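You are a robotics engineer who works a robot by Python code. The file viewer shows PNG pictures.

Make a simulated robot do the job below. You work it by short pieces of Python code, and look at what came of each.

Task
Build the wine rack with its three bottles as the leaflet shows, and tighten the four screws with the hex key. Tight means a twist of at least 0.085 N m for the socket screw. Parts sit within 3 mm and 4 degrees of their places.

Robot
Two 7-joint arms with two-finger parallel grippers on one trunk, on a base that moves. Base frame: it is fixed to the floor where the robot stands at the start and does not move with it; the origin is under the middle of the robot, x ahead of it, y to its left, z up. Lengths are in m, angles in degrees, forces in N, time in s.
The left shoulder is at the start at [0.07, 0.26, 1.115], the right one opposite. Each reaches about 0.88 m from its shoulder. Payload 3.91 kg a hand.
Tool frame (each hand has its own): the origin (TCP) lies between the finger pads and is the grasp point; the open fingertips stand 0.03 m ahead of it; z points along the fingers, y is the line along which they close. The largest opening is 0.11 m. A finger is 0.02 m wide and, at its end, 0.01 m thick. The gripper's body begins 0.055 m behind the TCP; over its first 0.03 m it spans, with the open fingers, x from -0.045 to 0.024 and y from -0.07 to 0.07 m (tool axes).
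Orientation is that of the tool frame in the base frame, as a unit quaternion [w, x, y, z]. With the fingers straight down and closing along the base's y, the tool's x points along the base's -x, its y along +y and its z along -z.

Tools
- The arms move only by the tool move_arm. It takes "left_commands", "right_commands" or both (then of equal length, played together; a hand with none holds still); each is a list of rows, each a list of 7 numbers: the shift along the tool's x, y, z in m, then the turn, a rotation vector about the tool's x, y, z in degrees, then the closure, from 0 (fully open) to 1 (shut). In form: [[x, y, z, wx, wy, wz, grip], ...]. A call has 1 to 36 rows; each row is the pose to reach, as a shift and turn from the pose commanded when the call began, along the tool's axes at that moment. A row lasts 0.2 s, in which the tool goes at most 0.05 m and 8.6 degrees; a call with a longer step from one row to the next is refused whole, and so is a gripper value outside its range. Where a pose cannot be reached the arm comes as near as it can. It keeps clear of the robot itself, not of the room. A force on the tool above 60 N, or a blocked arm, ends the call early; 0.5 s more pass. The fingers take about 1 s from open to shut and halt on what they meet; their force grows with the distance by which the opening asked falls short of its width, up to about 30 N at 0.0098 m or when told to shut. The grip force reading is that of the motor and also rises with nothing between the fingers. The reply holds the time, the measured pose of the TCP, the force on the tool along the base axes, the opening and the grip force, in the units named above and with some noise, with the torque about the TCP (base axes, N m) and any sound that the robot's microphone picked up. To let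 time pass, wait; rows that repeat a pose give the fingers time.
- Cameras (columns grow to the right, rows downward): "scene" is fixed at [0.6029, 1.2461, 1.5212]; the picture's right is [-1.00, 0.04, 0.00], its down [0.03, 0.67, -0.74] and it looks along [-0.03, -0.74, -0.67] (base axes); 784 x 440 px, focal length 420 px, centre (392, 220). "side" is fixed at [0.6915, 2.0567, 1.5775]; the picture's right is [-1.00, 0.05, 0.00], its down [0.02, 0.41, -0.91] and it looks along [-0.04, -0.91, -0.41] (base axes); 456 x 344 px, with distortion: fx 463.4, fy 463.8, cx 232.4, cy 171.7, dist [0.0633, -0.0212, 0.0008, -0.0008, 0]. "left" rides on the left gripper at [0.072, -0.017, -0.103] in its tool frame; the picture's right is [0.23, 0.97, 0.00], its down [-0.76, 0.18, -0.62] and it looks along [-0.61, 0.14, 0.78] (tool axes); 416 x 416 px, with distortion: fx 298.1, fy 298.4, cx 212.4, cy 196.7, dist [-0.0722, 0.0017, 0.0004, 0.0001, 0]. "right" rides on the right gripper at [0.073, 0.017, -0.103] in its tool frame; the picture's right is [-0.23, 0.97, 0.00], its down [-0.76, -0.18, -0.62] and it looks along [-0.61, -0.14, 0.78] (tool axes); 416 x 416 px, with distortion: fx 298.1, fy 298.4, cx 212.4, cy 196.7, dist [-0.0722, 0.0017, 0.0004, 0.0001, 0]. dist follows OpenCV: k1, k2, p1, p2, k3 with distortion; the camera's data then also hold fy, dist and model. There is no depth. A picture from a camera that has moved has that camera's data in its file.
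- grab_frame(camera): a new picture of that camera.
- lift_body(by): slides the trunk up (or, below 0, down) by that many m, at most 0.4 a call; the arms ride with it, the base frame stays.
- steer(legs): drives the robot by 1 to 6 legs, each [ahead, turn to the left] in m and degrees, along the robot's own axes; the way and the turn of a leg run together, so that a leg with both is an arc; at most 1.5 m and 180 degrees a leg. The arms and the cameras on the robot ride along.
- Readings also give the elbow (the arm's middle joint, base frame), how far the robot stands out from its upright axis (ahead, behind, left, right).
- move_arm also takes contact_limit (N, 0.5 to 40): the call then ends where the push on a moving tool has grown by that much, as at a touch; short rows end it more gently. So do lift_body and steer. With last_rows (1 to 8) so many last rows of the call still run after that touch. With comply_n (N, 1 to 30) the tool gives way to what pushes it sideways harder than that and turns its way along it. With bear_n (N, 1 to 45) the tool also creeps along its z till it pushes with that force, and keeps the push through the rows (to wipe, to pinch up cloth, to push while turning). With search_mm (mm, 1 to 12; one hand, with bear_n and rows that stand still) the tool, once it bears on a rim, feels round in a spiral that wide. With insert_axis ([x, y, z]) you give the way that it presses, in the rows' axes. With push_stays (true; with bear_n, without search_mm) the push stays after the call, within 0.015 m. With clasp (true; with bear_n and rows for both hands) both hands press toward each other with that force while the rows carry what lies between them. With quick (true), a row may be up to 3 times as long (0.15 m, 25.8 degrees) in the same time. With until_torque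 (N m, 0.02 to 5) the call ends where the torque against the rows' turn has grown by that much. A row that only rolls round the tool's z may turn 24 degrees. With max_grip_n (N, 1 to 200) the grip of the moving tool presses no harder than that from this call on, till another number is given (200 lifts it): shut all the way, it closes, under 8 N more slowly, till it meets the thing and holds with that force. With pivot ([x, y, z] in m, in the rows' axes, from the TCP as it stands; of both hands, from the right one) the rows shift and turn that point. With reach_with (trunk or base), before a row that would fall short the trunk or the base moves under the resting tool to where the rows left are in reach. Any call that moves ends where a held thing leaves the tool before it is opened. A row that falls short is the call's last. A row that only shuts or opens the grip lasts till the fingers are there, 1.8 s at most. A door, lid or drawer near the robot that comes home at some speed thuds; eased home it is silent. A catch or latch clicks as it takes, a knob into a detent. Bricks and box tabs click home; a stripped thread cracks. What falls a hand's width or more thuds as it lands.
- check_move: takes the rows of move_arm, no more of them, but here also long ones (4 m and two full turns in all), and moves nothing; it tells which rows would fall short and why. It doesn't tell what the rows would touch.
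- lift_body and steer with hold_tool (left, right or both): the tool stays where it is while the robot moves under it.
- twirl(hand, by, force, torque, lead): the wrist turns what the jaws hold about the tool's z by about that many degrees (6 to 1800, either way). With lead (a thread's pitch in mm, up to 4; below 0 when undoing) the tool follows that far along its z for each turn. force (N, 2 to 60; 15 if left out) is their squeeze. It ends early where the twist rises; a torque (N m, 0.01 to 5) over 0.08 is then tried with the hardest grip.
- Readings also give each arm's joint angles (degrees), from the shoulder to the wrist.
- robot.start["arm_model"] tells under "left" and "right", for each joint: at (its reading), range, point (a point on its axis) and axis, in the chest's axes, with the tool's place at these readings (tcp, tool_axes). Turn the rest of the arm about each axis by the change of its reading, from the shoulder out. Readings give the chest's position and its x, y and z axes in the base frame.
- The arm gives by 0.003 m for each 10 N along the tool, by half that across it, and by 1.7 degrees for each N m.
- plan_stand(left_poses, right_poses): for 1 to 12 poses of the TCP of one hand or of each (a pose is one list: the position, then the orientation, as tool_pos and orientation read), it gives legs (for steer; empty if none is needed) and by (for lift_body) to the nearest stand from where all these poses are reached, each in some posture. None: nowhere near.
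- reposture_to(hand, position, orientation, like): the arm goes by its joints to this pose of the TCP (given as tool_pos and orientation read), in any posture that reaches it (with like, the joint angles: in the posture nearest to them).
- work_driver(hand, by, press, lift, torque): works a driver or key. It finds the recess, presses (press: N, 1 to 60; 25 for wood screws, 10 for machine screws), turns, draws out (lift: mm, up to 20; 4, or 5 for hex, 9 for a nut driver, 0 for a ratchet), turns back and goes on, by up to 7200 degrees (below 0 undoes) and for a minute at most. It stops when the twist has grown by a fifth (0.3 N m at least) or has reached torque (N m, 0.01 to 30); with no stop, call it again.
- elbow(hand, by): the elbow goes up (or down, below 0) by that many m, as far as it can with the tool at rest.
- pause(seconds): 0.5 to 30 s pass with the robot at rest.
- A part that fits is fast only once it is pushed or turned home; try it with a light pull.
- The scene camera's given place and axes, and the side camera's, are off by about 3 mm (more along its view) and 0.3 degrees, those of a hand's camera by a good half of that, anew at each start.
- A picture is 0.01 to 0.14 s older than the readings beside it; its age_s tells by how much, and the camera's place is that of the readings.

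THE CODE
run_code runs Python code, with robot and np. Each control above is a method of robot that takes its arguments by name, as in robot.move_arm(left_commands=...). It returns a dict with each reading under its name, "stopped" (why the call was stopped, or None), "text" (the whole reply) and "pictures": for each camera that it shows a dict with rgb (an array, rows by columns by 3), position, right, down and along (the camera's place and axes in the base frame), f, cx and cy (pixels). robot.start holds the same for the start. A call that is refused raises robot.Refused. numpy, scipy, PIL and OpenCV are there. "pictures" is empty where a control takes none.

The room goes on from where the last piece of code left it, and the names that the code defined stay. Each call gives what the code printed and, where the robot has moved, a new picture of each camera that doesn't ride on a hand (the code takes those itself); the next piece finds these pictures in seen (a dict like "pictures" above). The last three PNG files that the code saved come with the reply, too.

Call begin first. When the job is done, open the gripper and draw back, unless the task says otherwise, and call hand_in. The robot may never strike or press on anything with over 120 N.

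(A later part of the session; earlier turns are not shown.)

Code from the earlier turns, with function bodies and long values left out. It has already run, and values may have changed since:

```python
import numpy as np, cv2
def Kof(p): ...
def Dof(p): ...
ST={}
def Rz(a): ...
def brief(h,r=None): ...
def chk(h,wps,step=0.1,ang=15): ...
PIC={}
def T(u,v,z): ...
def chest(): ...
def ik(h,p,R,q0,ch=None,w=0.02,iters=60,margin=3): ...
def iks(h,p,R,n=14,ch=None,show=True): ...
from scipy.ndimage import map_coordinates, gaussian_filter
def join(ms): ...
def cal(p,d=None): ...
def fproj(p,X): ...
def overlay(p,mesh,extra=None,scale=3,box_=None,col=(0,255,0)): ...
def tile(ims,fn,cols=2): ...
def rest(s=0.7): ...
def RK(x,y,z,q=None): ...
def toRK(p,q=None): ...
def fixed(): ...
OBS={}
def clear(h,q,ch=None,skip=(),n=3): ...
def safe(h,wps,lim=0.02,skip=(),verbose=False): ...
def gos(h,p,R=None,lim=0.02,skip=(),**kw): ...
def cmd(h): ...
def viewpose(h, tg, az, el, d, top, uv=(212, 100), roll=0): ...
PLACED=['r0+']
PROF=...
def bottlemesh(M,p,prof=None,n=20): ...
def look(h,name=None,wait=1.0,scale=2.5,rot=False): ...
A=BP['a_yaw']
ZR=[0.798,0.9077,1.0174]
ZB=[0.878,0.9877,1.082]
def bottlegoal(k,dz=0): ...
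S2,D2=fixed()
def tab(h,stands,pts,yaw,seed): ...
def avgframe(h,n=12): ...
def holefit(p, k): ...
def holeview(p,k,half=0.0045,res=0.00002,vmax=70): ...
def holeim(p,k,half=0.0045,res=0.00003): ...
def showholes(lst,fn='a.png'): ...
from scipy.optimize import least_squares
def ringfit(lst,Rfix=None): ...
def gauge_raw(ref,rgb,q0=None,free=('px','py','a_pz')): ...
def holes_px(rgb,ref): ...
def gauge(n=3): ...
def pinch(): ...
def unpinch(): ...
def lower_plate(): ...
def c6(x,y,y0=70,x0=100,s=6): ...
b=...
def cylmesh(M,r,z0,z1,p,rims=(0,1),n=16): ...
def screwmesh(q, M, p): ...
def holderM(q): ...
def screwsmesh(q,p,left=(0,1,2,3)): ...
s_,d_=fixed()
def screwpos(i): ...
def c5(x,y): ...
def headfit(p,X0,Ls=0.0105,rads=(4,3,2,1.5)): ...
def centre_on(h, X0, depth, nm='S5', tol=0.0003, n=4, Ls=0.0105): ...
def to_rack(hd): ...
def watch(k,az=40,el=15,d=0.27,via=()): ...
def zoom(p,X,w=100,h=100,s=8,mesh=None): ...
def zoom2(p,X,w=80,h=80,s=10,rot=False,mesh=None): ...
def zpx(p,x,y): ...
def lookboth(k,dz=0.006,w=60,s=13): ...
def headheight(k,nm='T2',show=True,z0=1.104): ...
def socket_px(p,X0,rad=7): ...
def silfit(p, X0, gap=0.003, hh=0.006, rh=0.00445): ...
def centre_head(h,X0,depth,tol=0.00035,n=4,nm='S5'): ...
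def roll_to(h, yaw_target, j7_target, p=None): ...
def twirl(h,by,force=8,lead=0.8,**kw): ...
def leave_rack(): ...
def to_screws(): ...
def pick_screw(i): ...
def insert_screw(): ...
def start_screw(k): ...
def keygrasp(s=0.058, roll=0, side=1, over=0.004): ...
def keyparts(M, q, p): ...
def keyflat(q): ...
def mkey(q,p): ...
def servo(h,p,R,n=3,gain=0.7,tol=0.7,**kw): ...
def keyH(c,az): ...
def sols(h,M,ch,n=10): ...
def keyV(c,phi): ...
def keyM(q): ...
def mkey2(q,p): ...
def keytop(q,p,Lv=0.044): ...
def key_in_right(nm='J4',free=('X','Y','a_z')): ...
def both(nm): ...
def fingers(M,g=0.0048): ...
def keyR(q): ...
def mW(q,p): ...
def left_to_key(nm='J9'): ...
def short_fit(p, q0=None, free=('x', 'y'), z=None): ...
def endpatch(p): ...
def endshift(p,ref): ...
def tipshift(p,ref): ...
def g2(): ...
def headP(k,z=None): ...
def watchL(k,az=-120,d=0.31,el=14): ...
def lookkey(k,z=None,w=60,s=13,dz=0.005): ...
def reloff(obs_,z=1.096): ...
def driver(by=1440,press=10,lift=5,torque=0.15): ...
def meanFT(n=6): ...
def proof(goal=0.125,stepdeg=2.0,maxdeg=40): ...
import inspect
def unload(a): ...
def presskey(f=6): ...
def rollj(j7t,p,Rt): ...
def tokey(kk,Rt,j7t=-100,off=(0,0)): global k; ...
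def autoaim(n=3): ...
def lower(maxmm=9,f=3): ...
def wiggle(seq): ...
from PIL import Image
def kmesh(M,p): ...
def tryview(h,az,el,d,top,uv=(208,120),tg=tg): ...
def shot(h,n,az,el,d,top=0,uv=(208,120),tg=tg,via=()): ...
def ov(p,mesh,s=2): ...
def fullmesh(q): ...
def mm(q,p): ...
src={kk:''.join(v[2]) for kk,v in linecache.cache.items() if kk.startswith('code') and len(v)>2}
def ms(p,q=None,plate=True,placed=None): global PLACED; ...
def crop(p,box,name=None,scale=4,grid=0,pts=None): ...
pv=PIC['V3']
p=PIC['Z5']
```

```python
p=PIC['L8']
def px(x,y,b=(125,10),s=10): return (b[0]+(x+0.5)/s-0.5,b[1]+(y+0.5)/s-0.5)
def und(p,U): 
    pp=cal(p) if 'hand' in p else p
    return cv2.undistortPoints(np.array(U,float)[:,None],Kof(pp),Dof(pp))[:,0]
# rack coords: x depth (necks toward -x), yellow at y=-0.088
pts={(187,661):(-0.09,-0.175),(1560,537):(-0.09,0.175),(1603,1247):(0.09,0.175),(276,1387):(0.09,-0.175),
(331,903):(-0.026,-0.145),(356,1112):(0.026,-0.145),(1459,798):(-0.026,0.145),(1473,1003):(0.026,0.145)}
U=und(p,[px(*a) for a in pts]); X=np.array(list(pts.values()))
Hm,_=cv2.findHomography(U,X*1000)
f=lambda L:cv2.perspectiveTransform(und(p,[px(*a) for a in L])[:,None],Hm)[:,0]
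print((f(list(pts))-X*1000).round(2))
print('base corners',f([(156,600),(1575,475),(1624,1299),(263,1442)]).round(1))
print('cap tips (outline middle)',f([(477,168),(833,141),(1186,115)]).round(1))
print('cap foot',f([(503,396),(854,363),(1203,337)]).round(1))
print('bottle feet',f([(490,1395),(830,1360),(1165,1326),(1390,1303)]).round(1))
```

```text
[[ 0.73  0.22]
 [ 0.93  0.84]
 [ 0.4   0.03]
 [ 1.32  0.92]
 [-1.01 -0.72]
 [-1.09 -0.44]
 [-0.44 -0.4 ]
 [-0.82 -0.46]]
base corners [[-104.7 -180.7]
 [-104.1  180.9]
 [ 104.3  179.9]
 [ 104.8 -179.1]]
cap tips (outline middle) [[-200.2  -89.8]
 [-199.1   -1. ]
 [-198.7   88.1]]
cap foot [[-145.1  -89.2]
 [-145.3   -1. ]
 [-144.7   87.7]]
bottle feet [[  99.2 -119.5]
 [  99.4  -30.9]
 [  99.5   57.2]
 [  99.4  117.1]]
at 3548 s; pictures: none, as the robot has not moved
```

```python
rows=[]
for n,p in PIC.items():
    if 'hand' not in p: continue
    try:
        pts=np.array([RK(-0.2,0.088*(1-j),bottlegoal(j)[2,3]) for j in range(3)]+[RK(0.1,0.088*(1-j),bottlegoal(j)[2,3]) for j in range(3)])
        pp=cal(p); U=np.array(fproj(pp,pts)); dz=(pts-pp['position'])@np.array(pp['along'])
        vis=[int(d>0.05 and 5<u<410 and 5<v<215) for (u,v),d in zip(U,dz)]
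        if any(vis): print(n,p['hand'],toRK(pp['position']).round(2),vis,p.get('t'),[kk for kk in src if "'%s'"%n in src[kk]][-3:])
    except Exception as e: print(n,e)
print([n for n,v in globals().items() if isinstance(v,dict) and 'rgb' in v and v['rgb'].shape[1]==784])
print(robot.start.keys())
```

```text
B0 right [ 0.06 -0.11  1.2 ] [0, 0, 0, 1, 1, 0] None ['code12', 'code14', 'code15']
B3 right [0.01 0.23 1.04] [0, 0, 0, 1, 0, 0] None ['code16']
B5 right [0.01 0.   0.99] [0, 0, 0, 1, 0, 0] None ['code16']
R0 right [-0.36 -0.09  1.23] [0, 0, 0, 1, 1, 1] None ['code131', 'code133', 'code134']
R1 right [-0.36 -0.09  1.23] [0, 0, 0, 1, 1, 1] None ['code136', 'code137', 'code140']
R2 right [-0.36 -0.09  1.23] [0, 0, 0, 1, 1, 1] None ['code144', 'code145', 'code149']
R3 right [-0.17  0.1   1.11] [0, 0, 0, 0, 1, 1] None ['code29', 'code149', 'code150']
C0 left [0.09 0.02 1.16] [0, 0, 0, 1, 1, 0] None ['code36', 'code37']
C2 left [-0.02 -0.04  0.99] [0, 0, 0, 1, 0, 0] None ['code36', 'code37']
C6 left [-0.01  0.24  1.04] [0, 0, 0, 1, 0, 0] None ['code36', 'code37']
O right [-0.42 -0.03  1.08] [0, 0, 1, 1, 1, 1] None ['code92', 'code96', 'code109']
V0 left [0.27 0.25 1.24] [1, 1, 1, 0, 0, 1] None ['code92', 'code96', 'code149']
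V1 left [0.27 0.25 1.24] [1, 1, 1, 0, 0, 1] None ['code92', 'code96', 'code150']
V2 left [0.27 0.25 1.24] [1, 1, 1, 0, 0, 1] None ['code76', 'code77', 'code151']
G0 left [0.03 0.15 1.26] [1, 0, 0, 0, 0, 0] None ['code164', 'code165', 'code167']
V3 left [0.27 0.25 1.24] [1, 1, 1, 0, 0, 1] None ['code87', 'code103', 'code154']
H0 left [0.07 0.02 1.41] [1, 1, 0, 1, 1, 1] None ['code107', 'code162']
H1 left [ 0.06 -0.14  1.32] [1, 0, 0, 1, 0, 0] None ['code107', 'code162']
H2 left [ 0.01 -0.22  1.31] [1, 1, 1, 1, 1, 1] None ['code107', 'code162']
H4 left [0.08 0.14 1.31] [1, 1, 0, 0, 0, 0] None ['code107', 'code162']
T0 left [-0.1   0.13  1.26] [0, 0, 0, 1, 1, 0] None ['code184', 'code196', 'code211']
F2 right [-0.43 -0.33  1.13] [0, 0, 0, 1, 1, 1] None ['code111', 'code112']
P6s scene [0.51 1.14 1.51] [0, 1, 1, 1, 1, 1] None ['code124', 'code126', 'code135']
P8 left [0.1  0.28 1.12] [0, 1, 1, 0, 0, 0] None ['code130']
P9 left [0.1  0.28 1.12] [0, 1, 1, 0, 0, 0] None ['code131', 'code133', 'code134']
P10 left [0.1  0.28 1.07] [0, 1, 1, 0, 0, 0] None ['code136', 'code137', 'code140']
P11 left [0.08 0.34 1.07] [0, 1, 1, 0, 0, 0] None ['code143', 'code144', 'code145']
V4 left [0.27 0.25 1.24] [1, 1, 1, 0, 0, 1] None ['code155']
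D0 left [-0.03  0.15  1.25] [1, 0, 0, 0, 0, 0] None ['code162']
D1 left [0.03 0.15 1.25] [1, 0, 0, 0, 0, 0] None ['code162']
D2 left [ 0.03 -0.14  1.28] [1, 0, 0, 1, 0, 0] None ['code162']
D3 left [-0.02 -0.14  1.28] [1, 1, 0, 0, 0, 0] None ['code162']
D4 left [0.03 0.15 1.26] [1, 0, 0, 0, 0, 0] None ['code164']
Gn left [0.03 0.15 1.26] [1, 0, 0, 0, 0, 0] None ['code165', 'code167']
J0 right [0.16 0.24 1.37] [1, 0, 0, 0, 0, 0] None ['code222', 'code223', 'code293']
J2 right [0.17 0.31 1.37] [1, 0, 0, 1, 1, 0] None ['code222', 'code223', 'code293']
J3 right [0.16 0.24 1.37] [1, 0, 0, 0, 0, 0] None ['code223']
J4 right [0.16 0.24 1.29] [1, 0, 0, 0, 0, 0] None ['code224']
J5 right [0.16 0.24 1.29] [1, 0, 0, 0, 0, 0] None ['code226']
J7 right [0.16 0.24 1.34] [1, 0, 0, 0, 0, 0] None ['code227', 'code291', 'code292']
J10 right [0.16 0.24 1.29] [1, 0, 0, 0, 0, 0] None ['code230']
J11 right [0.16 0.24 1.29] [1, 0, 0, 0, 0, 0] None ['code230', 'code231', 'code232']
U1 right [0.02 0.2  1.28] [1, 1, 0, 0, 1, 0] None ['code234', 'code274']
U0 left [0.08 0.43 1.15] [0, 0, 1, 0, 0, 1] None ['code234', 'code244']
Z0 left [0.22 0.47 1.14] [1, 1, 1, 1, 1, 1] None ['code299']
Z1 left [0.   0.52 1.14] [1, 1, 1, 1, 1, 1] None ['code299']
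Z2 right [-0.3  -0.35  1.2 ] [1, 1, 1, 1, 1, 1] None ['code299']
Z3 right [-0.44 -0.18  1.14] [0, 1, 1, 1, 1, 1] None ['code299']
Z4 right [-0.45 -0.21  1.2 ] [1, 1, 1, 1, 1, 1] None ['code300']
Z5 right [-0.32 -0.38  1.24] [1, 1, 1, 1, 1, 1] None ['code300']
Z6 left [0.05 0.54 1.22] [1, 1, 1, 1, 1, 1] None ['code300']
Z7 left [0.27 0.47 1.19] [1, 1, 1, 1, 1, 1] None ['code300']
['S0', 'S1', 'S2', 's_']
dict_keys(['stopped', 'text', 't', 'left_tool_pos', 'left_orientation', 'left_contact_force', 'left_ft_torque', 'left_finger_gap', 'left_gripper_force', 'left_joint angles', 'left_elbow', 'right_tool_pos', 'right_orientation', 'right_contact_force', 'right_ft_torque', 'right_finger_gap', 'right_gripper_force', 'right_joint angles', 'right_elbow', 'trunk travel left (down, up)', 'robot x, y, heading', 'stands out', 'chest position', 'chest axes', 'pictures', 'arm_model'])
at 3548 s; pictures: none, as the robot has not moved
```

```python
Sn,Dn=fixed()
def capred(p,b=(395,112,420,135)):
    a=p['rgb'][b[1]:b[3],b[0]:b[2]].astype(float); w=np.clip(a[...,0]-1.8*np.maximum(a[...,1],a[...,2]),0,None); yy,xx=np.mgrid[b[1]:b[3],b[0]:b[2]]
    return (w*xx).sum()/w.sum(),(w*yy).sum()/w.sum(),w.sum()
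L_=[('S2',S2),('s_',s_),('P6s',PIC['P6s']),('now',Sn)]
for n,p in L_: print(n,np.round(capred(p),2))
print(np.round(fproj(cal(Sn),np.array([RK(x,0.088,bottlegoal(0)[2,3]) for x in(-0.2,-0.205)])),2))
tile([overlay(p,join([bottlemesh(bottlegoal(j),p if 'hand' in p else Sn) for j in range(3)]),scale=7,box_=(295,25,425,145)) for n,p in L_],'a.png',2)
```

```text
S2 [ 410.81  123.94 3265.6 ]
s_ [ 407.15  123.68 8309.2 ]
P6s [ 407.53  123.83 7611.  ]
now [ 408.49  123.44 8806.6 ]
[[413.3  121.87]
 [414.55 121.49]]
at 3548 s; pictures: a.png
```

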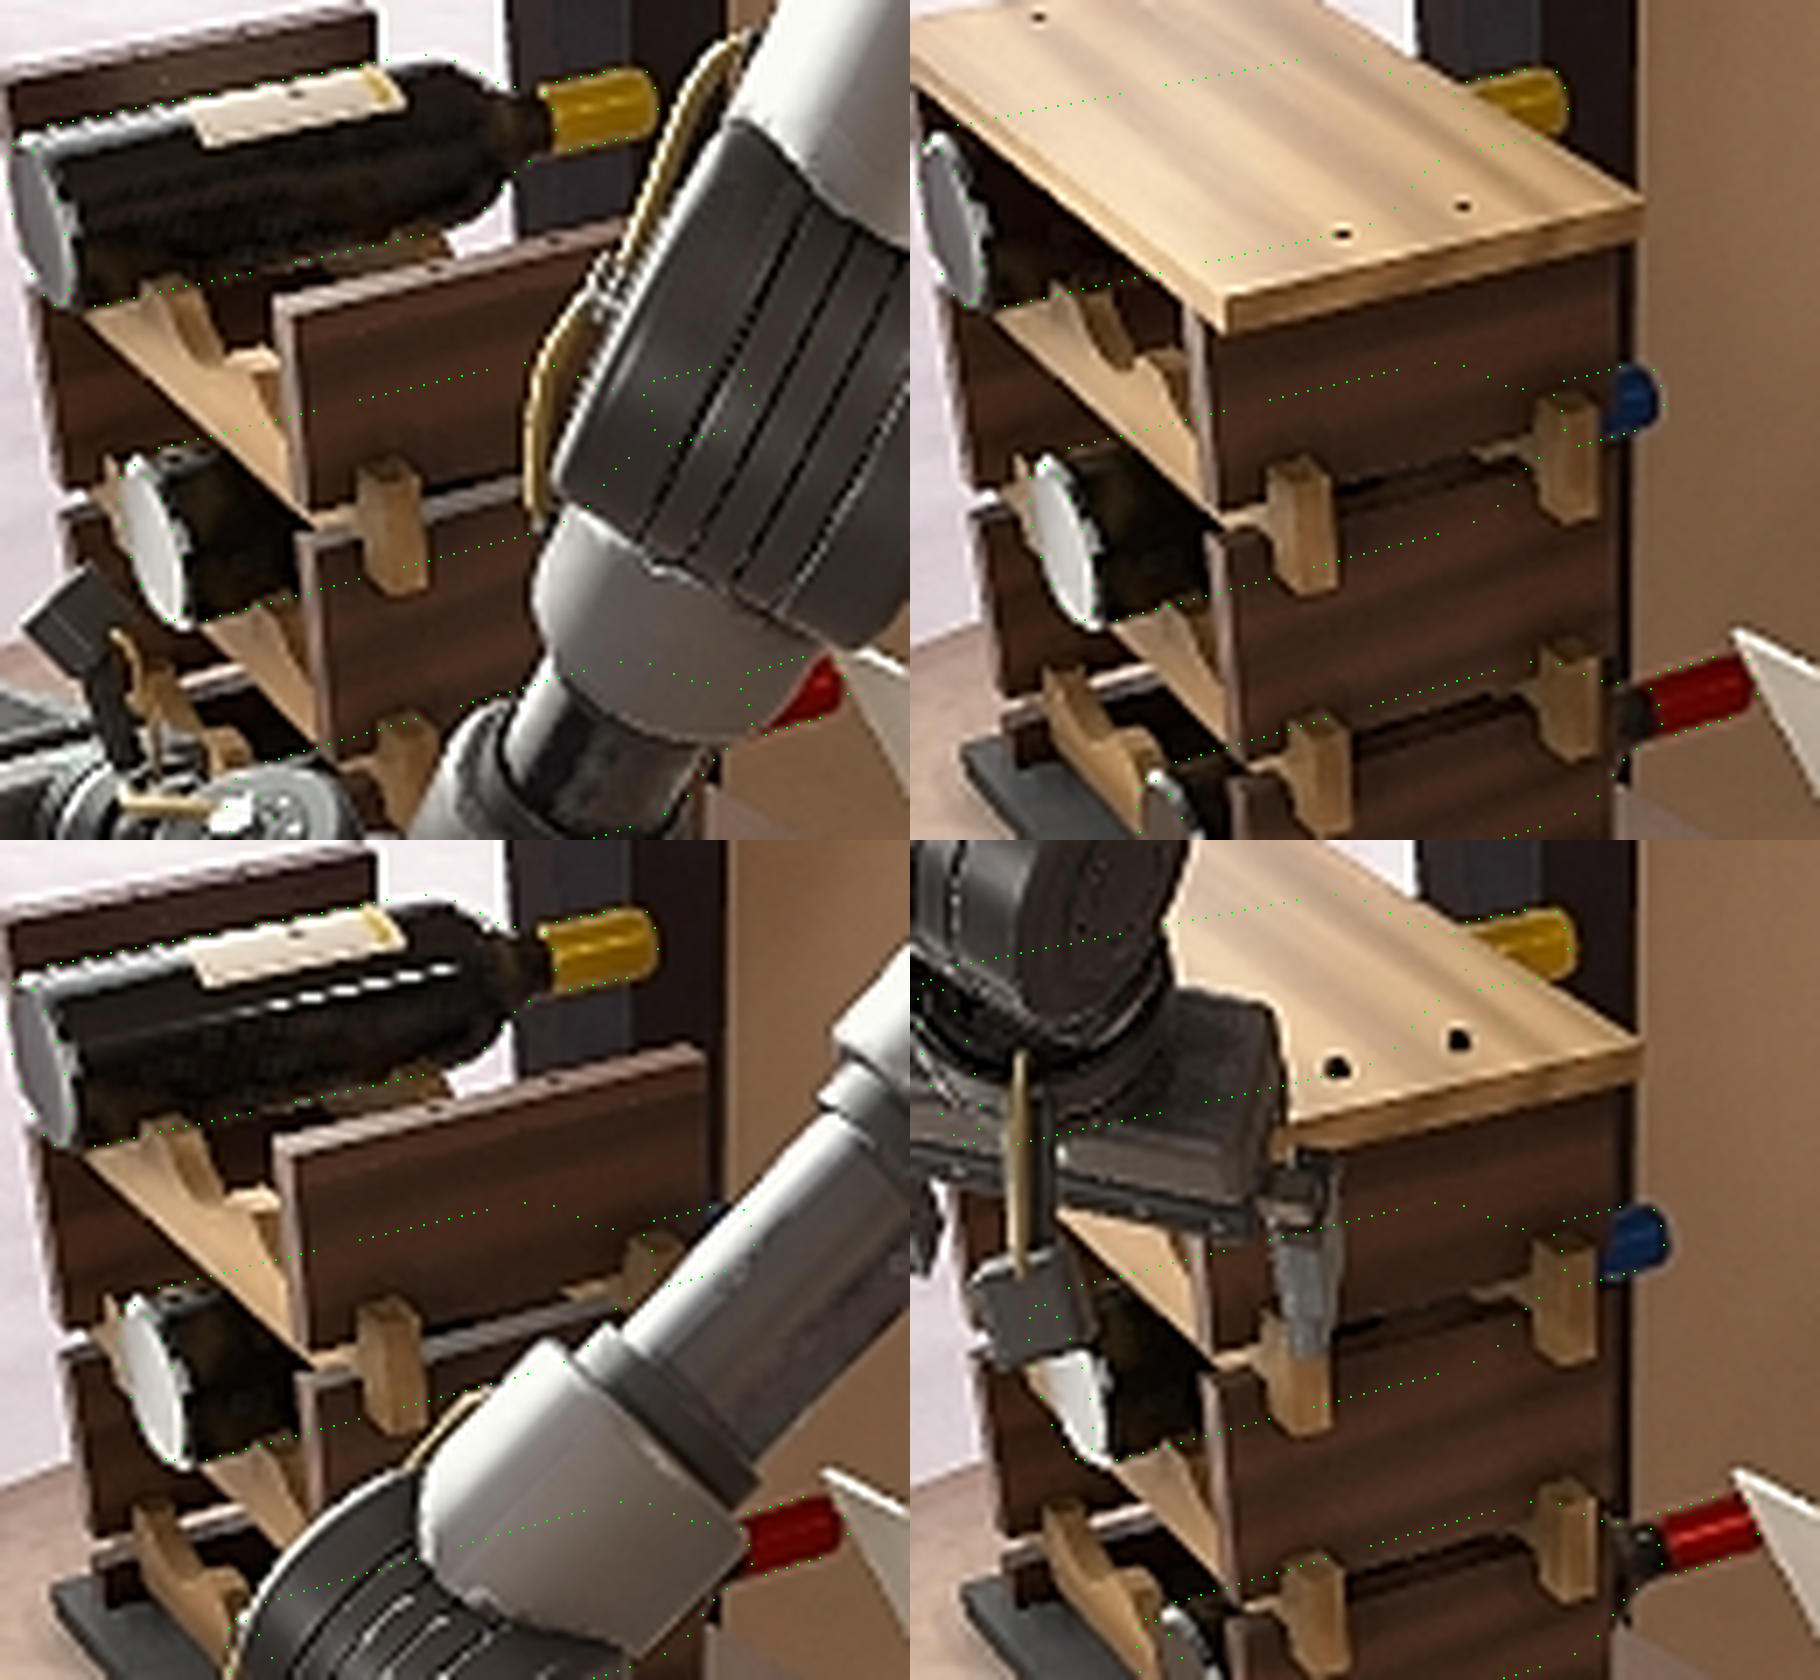

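```python
tgc=RK(-0.12,0,0.92)
for az,el,d in((-100,24,0.52),(-95,26,0.52),(-90,28,0.52),(-105,24,0.52)):
    print(az,el,tryview('left',az,el,d,0,uv=(208,105),tg=tgc))
print(toRK(np.r_[ST['robot x, y, heading'][:2],0]),chest()[0])
pl=shot('left','Z8',-100,24,0.52,uv=(208,105),tg=tgc)
La=avgframe('left',6); Sa=[fixed()[0] for i in range(4)]
rest(30); rest(30)
Lb=avgframe('left',6); Sb=[fixed()[0] for i in range(4)]
print(np.mean([capred(p)[:2] for p in Sa],0),np.mean([capred(p)[:2] for p in Sb],0))
tile([overlay(Lb,ms(Lb),scale=4,box_=(40,0,380,240))],'a.png')
```

```text
-100 24 (True, 0.117, array([-0.06,  0.34,  1.11]))
-95 26 (True, 0.127, array([-0.09,  0.34,  1.12]))
-90 28 (False, 0.136, array([-0.12,  0.34,  1.13]))
-105 24 (True, 0.13, array([-0.03,  0.34,  1.11]))
[-0.4168  0.3593  0.    ] [0.1627 0.1143 1.4252]
left p [0.4833 0.2746 1.1091] z [ 0.237 -0.658 -0.715] yaw -80.2 F [-0.1, 0.2, 0.2] T [0.01, -0.02, -0.01] gap 0.1097 0.1 q [65.0, 42.9, -89.4, 134.7, -42.9, -21.8, 62.7] stop None t 3551.1
[408.4883 123.4248] [408.4919 123.4311]
at 3613 s; pictures: scene, side, a.png
```

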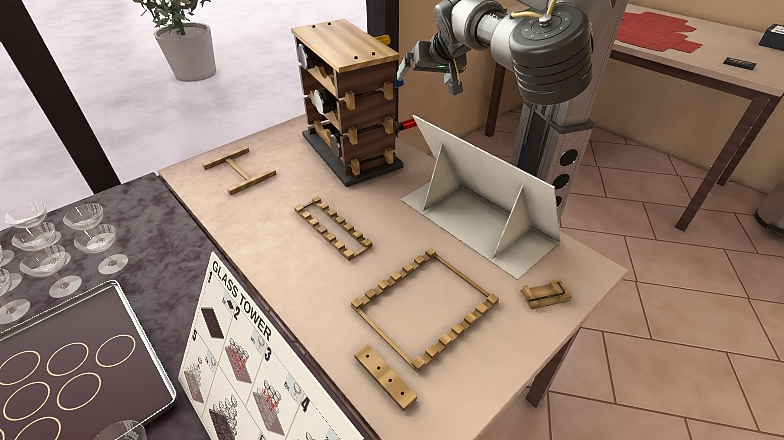

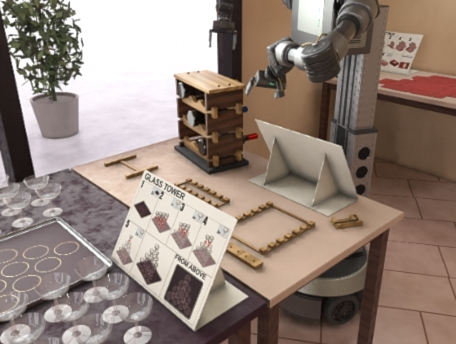

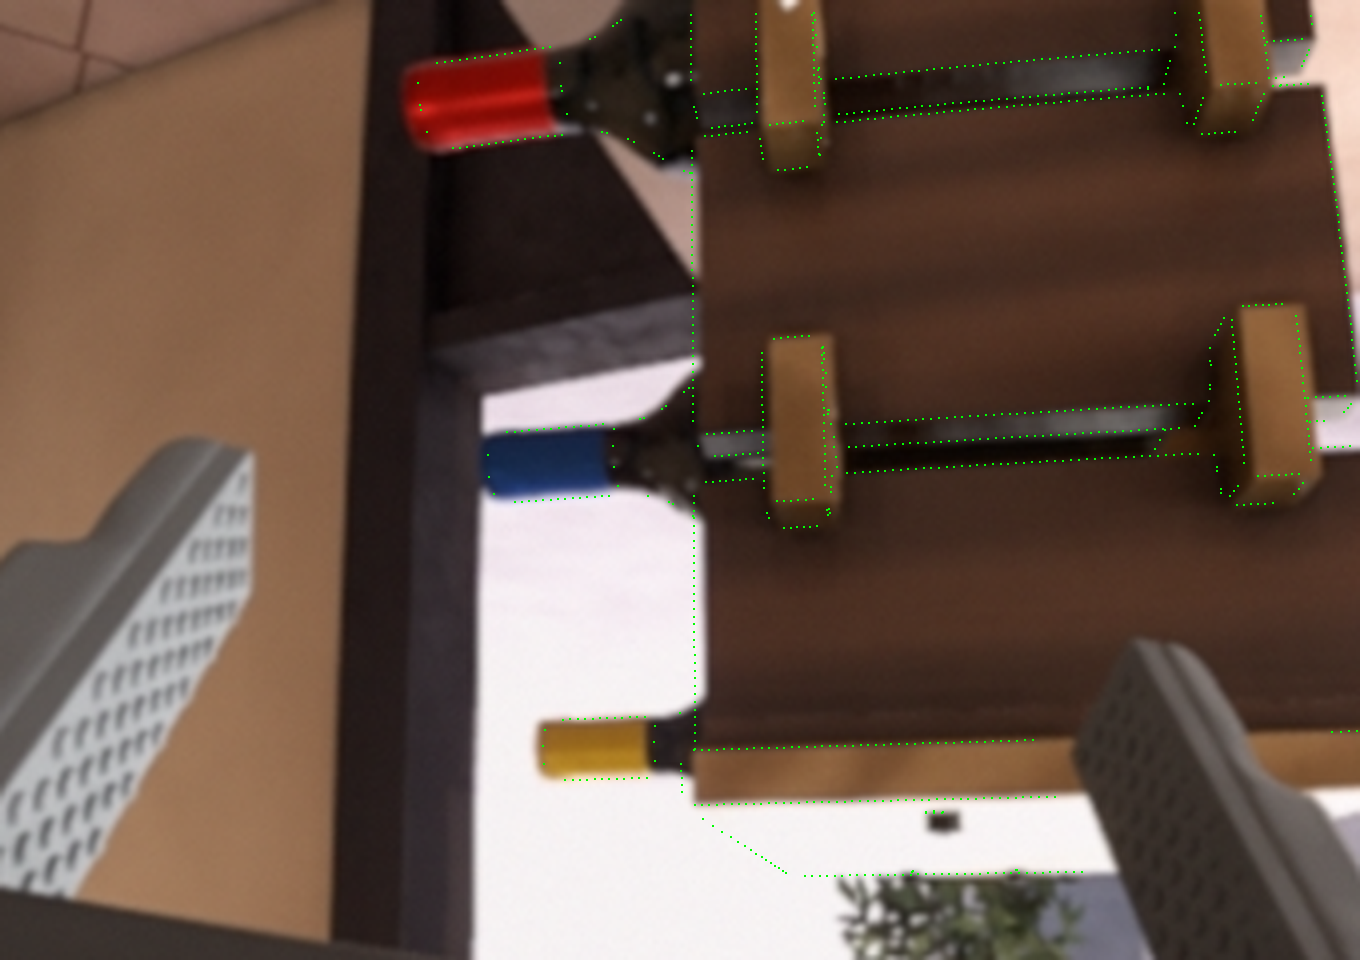

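```python
gos('left',*viewpose('left',tgc,A-100,32,0.66,0,uv=(208,105)),quiet=True,lim=0.04); rest(0.6)
def avgfixed(n=6):
    L=[fixed() for i in range(n)]; out=[]
    for j in(0,1):
        p=dict(L[0][j]); p['rgbf']=np.mean([l[j]['rgb'].astype(float) for l in L],0); p['rgb']=p['rgbf'].round().astype(np.uint8); out.append(p)
    return out
SN,DN=avgfixed()
b=(285,15,425,195)
d=np.clip(128+2.5*(SN['rgb'].astype(float)/SN['rgb'][200:260,250:400].mean()-s_['rgb'].astype(float)/s_['rgb'][200:260,250:400].mean())*170,0,255).astype(np.uint8)
tile([crop(s_,b,scale=4),crop(SN,b,scale=4),crop({'rgb':d},b,scale=4)],'a.png',3)
```

```text
NOT MOVED left hand would fall short: row 4 (row 4: joint 3, 4 at its end (1 is at the shoulder); short by 0.024 m and 2.0 degrees; the last pose is in reach with the trunk moved by -0.15 m; with reach_with the robot looks for a place from which the rows are in reach)
Traceback (most recent call last):
  File "code314", line 1, in <module>
    gos('left',*viewpose('left',tgc,A-100,32,0.66,0,uv=(208,105)),quiet=True,lim=0.04); rest(0.6)
    ~~~^^^^^^^^^^^^^^^^^^^^^^^^^^^^^^^^^^^^^^^^^^^^^^^^^^^^^^^^^^^^^^^^^^^^^^^^^^^^^^^
  File "code29", line 20, in gos
    if not ok(t): print('NOT MOVED',t); raise RuntimeError('short')
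                                        ^^^^^^^^^^^^^^^^^^^^^^^^^^^
RuntimeError: short
at 3613 s; pictures: scene, side
```

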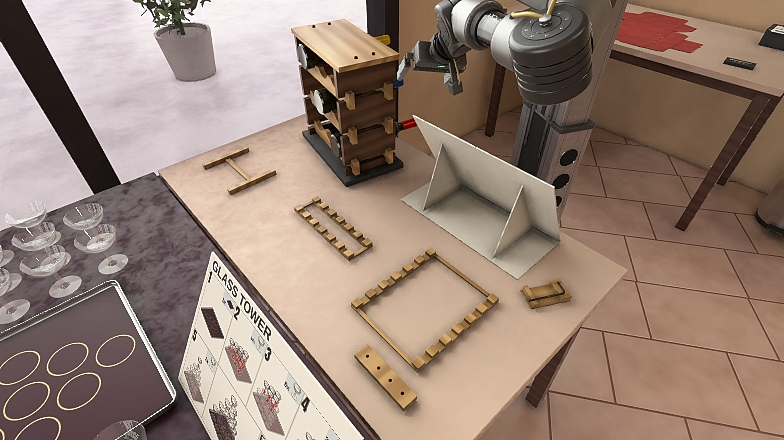

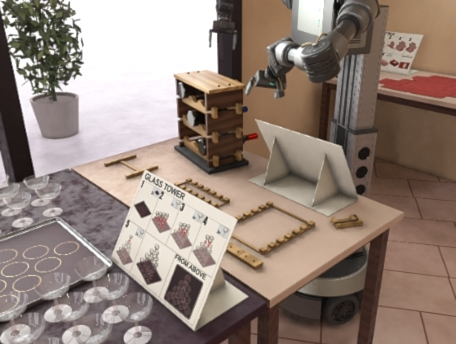

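```python
gos('left',*PIC['Z6']['tool'],quiet=True,lim=0.04); rest(0.6)
def avgfixed(n=6):
    L=[fixed() for i in range(n)]; out=[]
    for j in(0,1):
        p=dict(L[0][j]); p['rgbf']=np.mean([l[j]['rgb'].astype(float) for l in L],0); p['rgb']=p['rgbf'].round().astype(np.uint8); out.append(p)
    return out
SN,DN=avgfixed()
b=(285,15,425,195)
def dimg(a,c): return {'rgb':np.clip(128+2.5*(a['rgb'].astype(float)/a['rgb'][200:260,250:300].mean()-c['rgb'].astype(float)/c['rgb'][200:260,250:300].mean())*170,0,255).astype(np.uint8)}
tile([crop(s_,b,scale=4),crop(SN,b,scale=4),crop(dimg(SN,s_),b,scale=4)],'a.png',3)
```

```text
at 3615 s; pictures: scene, side, a.png
```

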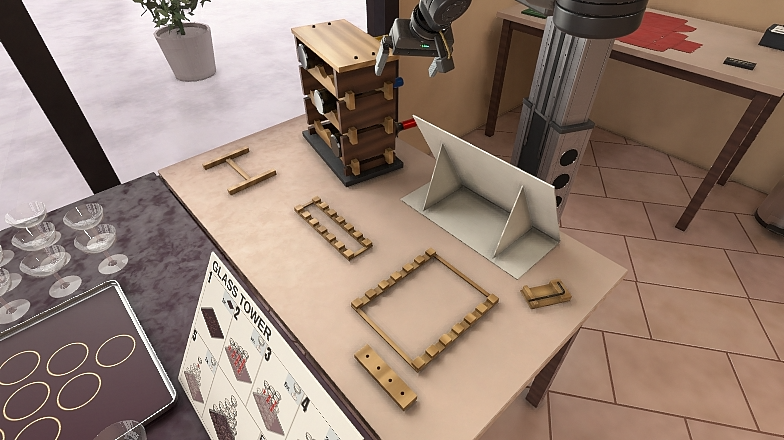

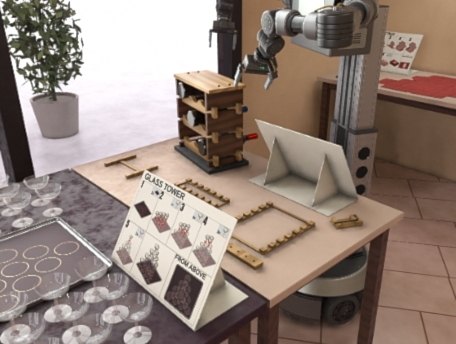

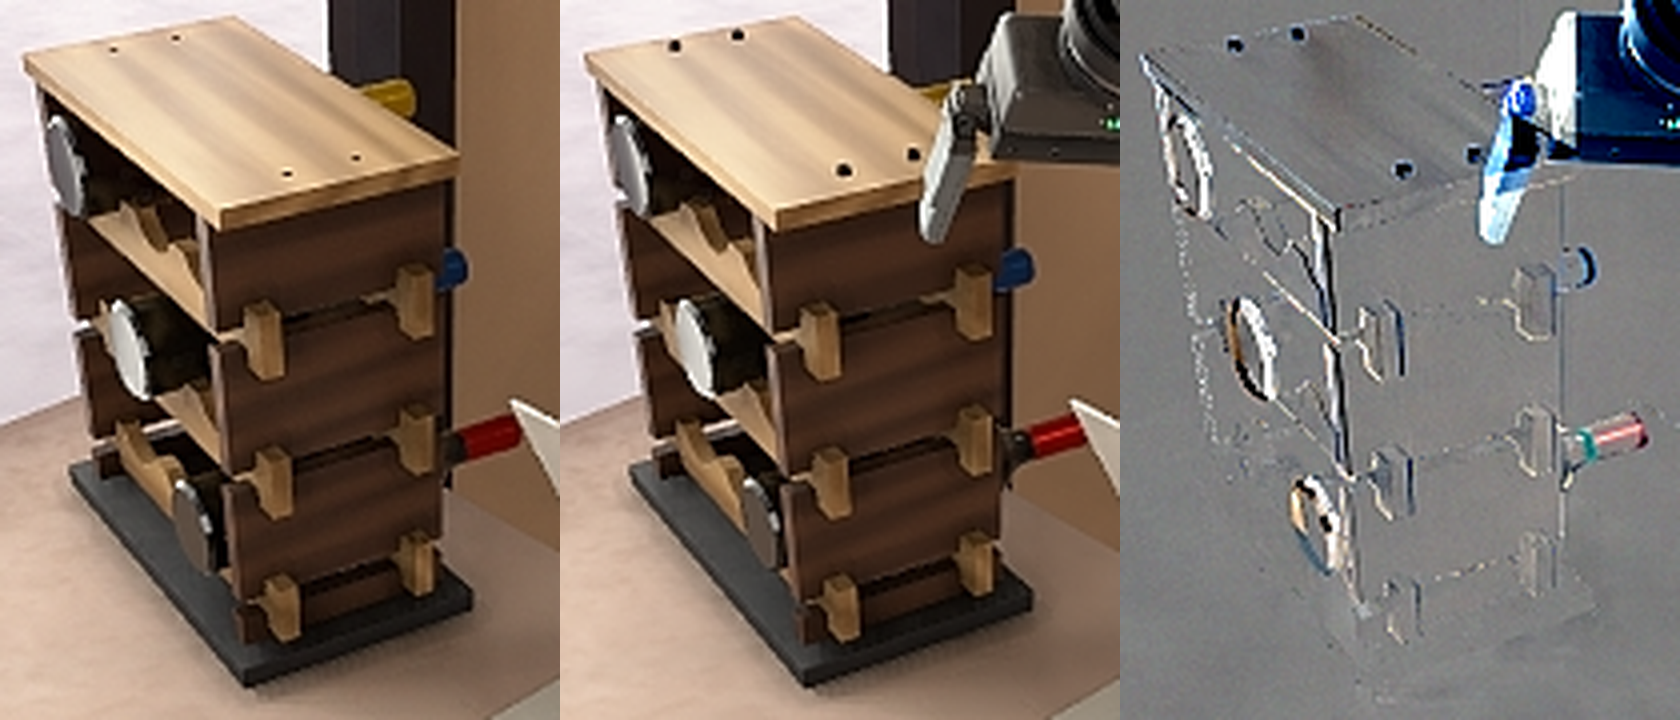

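```python
gos('left',*PIC['Z7']['tool'],quiet=True,lim=0.04); pc,Rc_=cmd('left'); gos('left',pc+[-0.05,0.15,0.0],Rc_,quiet=True,lim=0.04); rest(0.6)
SN,DN=avgfixed()
def gray(p): return (p['rgbf'] if 'rgbf' in p else p['rgb'].astype(float))
def regshift(a,c,X,w=5):
    # shift (px) of the patch round X from picture a to c, with gain and offset
    u,v=np.array(fproj(cal(a),np.array([X])))[0]; yy,xx=np.mgrid[-w:w+1,-w:w+1]
    ga=gaussian_filter(gray(a).sum(2)**0.5,0.7); gc=gaussian_filter(gray(c).sum(2)**0.5,0.7)
    A0=map_coordinates(ga,[v+yy,u+xx],order=3).ravel()
    s=least_squares(lambda t:(map_coordinates(gc,[v+yy+t[1],u+xx+t[0]],order=3).ravel()*t[2]+t[3]-A0),[0,0,1,0],diff_step=1e-3,x_scale=[1,1,.1,1]).x
    J=np.array([(np.array(fproj(cal(a),np.array([X+Rz(A)@np.array(e)*0.001])))[0]-[u,v]) for e in([1,0,0],[0,1,0])]).T
    return np.linalg.solve(J,s[:2]),s[:2]
pts={'base BL':RK(0.104,0.179,0.735),'base BR':RK(0.104,-0.179,0.735),'base FL':RK(-0.104,0.179,0.735),
'plate BL':RK(0.09,0.175,1.09),'plate BR':RK(0.09,-0.175,1.09),'plate FL':RK(-0.09,0.175,1.09),'plate FR':RK(-0.09,-0.175,1.09)}
for j in range(3):
    for s in(1,-1): pts['rail%d %+d'%(j,s)]=RK(0.06*s,0.17,ZR[j]-0.02)
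for j in range(3):
    pts['b%d+ back top'%j]=RK(0.09,0.145,ZB[j]-0.004 if j<2 else ZB[1]+0.018); pts['b%d- back top'%j]=RK(0.09,-0.145,ZB[j]-0.004 if j<2 else ZB[1]+0.018)
for n,X in pts.items():
    w=9 if 'rail' in n else 5
    print(n,*[a.round(2) for a in regshift(s_,SN,X,w)])
```

```text
base BL [ 0.07 -0.  ] [-0.02  0.01]
base BR [-0.02 -0.02] [ 0. -0.]
base FL [0.09 0.14] [-0.    0.03]
plate BL [-11.56 -14.33] [ 1.7  -2.89]
plate BR [-1.89 -1.76] [ 0.38 -0.27]
plate FL [2.06 2.33] [-0.2   0.43]
plate FR [ 41.04 -29.62] [-15.53  -0.44]
rail0 +1 [ 0.64 -0.02] [-0.19  0.06]
rail0 -1 [ 0.2  -0.48] [-0.13 -0.06]
rail1 +1 [ 1.51 -0.45] [-0.54  0.07]
rail1 -1 [0.68 1.45] [0.05 0.27]
rail2 +1 [10.08  2.62] [-2.9   1.24]
rail2 -1 [1.72 1.68] [-0.22  0.36]
b0+ back top [-14.53 -39.21] [-1.34 -7.38]
b0- back top [23.43 40.57] [-1.98  6.34]
b1+ back top [-4.06  8.25] [2.64 0.84]
b1- back top [-23.21 -77.38] [-2.13 -9.78]
b2+ back top [19.03  2.98] [-5.91  2.03]
b2- back top [22.65 68.65] [1.26 8.63]
at 3619 s; pictures: scene, side
```

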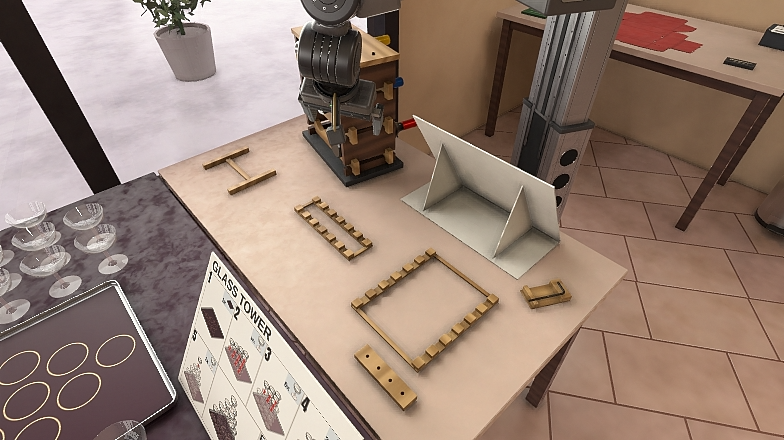

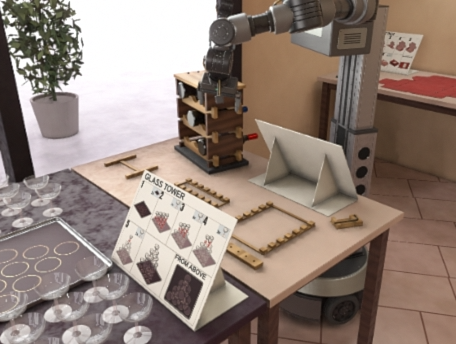

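```python
gos('left',T(0.72,0.25,1.15),cmd('left')[1],quiet=True,lim=0.04); rest(0.6)
SN,DN=avgfixed()
for n,X in pts.items():
    w=9 if 'rail' in n else 5
    print(n,*[a.round(2) for a in regshift(s_,SN,X,w)])
```

```text
base BL [0.06 0.04] [-0.01  0.01]
base BR [ 0.   -0.09] [-0.01 -0.01]
base FL [0.12 0.14] [-0.01  0.03]
plate BL [ 2.35 -0.33] [-0.9   0.15]
plate BR [-2.08 -2.24] [ 0.39 -0.32]
plate FL [2.07 2.45] [-0.18  0.44]
plate FR [-0.9   2.46] [0.59 0.16]
rail0 +1 [ 0.72 -0.04] [-0.22  0.06]
rail0 -1 [ 0.3  -0.35] [-0.14 -0.03]
rail1 +1 [ 1.75 -0.4 ] [-0.6  0.1]
rail1 -1 [0.91 0.59] [-0.16  0.16]
rail2 +1 [ 2.21 -0.5 ] [-0.82  0.12]
rail2 -1 [1.45 1.36] [-0.2  0.3]
b0+ back top [-0.52 -1.4 ] [-0.05 -0.26]
b0- back top [-0.58 -0.21] [ 0.14 -0.06]
b1+ back top [ 1.98 -0.55] [-0.74  0.09]
b1- back top [-1.91 -3.22] [ 0.19 -0.47]
b2+ back top [ 1.33 -1.18] [-0.63 -0.06]
b2- back top [-1.71 -0.61] [ 0.44 -0.17]
at 3623 s; pictures: scene, side
```

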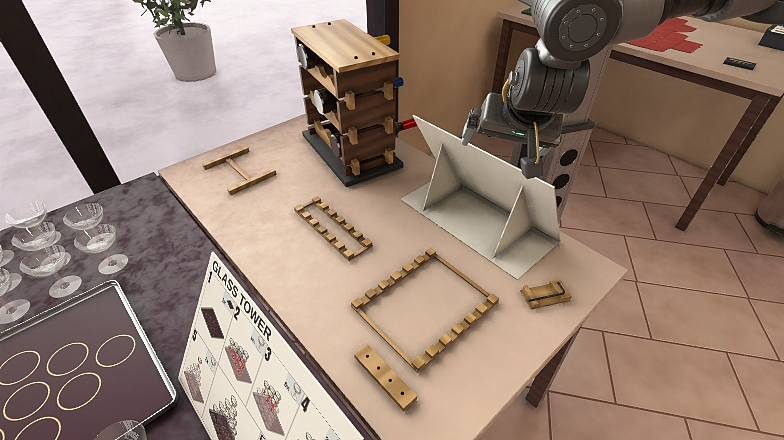

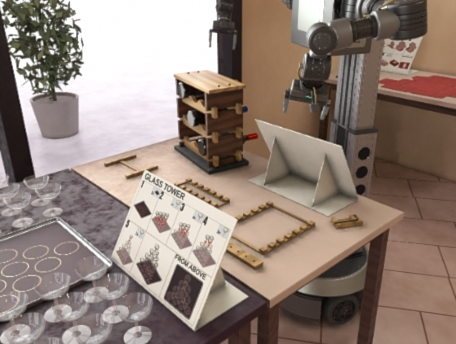

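```python
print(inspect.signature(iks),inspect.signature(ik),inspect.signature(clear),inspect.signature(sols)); print(list(OBS))
def capP(j,x=-0.205): return RK(x,0.088*(1-j),bottlegoal(j)[2,3])
def pushR(th,ph,roll):
    z=Rz(A+ph)@np.array([np.cos(np.radians(th)),0,-np.sin(np.radians(th))]); x=Rz(A+ph)@np.array([np.sin(np.radians(th)),0,np.cos(np.radians(th))])
    return np.array([x,np.cross(z,x),z]).T@Rz(roll)
def pushP(j,R,gap=0.,x=-0.205):
    # closed fingertip block (0.02 x 0.02 at z=0.03): its most forward point meets the cap
    e=Rz(A)[:,0]; c=np.array([[a*0.01,b*0.009,0.03] for a in(-1,1) for b in(-1,1)])@R.T; s=c@e; lead=c[s>s.max()-0.002].mean(0)
    return capP(j,x)-lead-e*gap
import io,contextlib
q0=np.array(ST['right_joint angles'],float); ch=chest()
for j in range(3):
    for th in(15,30,45,60):
        for ph in(0,25):
            for roll in(0,180):
                R=pushR(th,ph,roll); P=pushP(j,R)
                q,e,_,mg=ik('right',P,R,q0,ch,w=0.01,iters=60,margin=0)
                if np.max(np.abs(e))<0.003: print(j,th,ph,roll,np.round(q),np.round(e,4),np.round(mg,1))
```

```text
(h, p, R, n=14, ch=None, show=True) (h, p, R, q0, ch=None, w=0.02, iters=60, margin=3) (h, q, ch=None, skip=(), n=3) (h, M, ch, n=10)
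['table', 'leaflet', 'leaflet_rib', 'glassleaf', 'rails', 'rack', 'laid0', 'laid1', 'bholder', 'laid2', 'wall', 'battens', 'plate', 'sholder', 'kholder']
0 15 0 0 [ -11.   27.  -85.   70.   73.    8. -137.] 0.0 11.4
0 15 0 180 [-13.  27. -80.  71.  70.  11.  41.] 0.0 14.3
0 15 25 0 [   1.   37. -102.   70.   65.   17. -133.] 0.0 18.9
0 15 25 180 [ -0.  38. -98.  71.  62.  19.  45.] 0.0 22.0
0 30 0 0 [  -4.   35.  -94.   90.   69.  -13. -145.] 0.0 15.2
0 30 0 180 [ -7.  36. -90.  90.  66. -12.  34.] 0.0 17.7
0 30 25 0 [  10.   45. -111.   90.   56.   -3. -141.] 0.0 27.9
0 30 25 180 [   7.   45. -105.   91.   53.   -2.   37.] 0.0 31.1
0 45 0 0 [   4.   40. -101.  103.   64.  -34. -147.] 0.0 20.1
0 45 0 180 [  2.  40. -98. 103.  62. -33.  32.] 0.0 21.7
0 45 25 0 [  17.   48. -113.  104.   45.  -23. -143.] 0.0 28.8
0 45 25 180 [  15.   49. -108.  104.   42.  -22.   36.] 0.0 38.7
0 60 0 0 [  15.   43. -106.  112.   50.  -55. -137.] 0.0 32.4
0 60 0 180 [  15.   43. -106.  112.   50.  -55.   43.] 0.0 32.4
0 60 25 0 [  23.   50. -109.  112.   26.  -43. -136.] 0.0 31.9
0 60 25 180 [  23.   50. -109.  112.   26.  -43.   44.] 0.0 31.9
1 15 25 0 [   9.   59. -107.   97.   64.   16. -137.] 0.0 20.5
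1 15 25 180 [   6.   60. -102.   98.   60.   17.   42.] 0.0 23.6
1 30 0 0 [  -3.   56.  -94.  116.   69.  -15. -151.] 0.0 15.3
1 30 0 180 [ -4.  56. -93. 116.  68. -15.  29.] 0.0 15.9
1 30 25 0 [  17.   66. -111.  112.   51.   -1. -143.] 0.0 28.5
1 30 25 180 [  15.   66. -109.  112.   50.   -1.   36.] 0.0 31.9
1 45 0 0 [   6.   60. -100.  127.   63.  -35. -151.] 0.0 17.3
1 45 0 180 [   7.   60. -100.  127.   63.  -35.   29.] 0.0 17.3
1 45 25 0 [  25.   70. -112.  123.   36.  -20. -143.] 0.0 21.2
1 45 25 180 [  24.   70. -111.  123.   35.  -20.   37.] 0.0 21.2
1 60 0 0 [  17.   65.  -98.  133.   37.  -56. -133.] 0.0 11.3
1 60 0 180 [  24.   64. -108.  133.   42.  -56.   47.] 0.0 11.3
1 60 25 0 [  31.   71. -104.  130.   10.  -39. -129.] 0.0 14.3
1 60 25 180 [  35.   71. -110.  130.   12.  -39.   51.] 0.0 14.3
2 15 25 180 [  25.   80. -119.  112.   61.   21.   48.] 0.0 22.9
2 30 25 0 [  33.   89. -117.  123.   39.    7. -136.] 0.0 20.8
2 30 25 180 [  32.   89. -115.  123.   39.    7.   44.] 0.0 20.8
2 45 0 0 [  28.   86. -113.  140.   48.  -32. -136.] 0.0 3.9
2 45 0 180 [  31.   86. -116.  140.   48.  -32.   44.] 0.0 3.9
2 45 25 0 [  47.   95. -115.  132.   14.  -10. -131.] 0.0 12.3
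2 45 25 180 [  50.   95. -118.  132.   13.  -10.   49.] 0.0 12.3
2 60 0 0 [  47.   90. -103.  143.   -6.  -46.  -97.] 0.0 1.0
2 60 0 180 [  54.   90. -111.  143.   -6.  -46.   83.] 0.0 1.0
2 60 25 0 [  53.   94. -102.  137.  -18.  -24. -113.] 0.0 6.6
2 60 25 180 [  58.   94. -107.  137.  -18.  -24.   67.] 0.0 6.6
at 3623 s; pictures: none, as the robot has not moved
```

```python
Rp_=pushR(30,25,180); j=0
P=pushP(j,Rp_,gap=0.04)
via=[(RK(-0.36,-0.22,1.10),pushR(45,35,180)),(RK(-0.35,-0.03,0.92),Rp_)]
print(safe('right',via+[(P,Rp_)],0.015,()), chk('right',via+[(P,Rp_)],0.05,10))
gos('left',*PIC['Z8']['tool'],quiet=True,lim=0.04,via=[(PIC['Z6']['tool'][0],PIC['Z6']['tool'][1])]); brief('left')
gos('right',*via[0],quiet=True,grip=1.0,step=0.03,ang=6); brief('right')
gos('right',*via[1],quiet=True,step=0.025,ang=6); brief('right')
gos('right',P,Rp_,quiet=True,step=0.012,lim=0.015,contact_limit=3); rest(0.6); brief('right')
pl=look('left','Z9',scale=0,wait=0.5); pr=look('right','Z10',scale=0,wait=0)
tile([crop(pl,(40,0,340,240),scale=3),crop(pr,(70,0,370,240),scale=3)],'a.png')
```

```text
(0.073, 'laid2', 'body') every row is in reach
left p [0.4816 0.2704 1.1089] z [ 0.233 -0.655 -0.719] yaw -80.3 F [-0.1, 0.7, 0.6] T [-0.01, 0.0, 0.0] gap 0.1097 0.1 q [72.4, 41.5, -101.1, 134.4, -34.5, -22.7, 62.8] stop None t 3626.4
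right p [ 0.4886 -0.3643  1.1012] z [ 0.316  0.632 -0.707] yaw 63.7 F [0.3, -0.6, 0.4] T [0.02, 0.04, 0.02] gap 0.0001 21.9 q [88.5, 124.7, -118.2, 112.4, -40.7, 29.9, 30.3] stop None t 3628.0
right p [ 0.4069 -0.1905  0.9199] z [ 0.511  0.7   -0.499] yaw 54.0 F [-0.3, -0.9, -0.6] T [0.0, -0.01, -0.03] gap 0.0001 21.7 q [-31.1, 67.7, -65.9, 106.3, 42.5, 16.7, 29.9] stop None t 3634.1
right p [ 0.4182 -0.0589  0.8233] z [ 0.517  0.696 -0.498] yaw 53.6 F [-0.5, 0.0, 0.4] T [-0.02, 0.01, -0.01] gap 0.0001 21.7 q [-19.2, 45.2, -66.2, 93.6, 31.2, 9.0, 22.8] stop None t 3641.7
at 3642 s; pictures: scene, side, a.png
```

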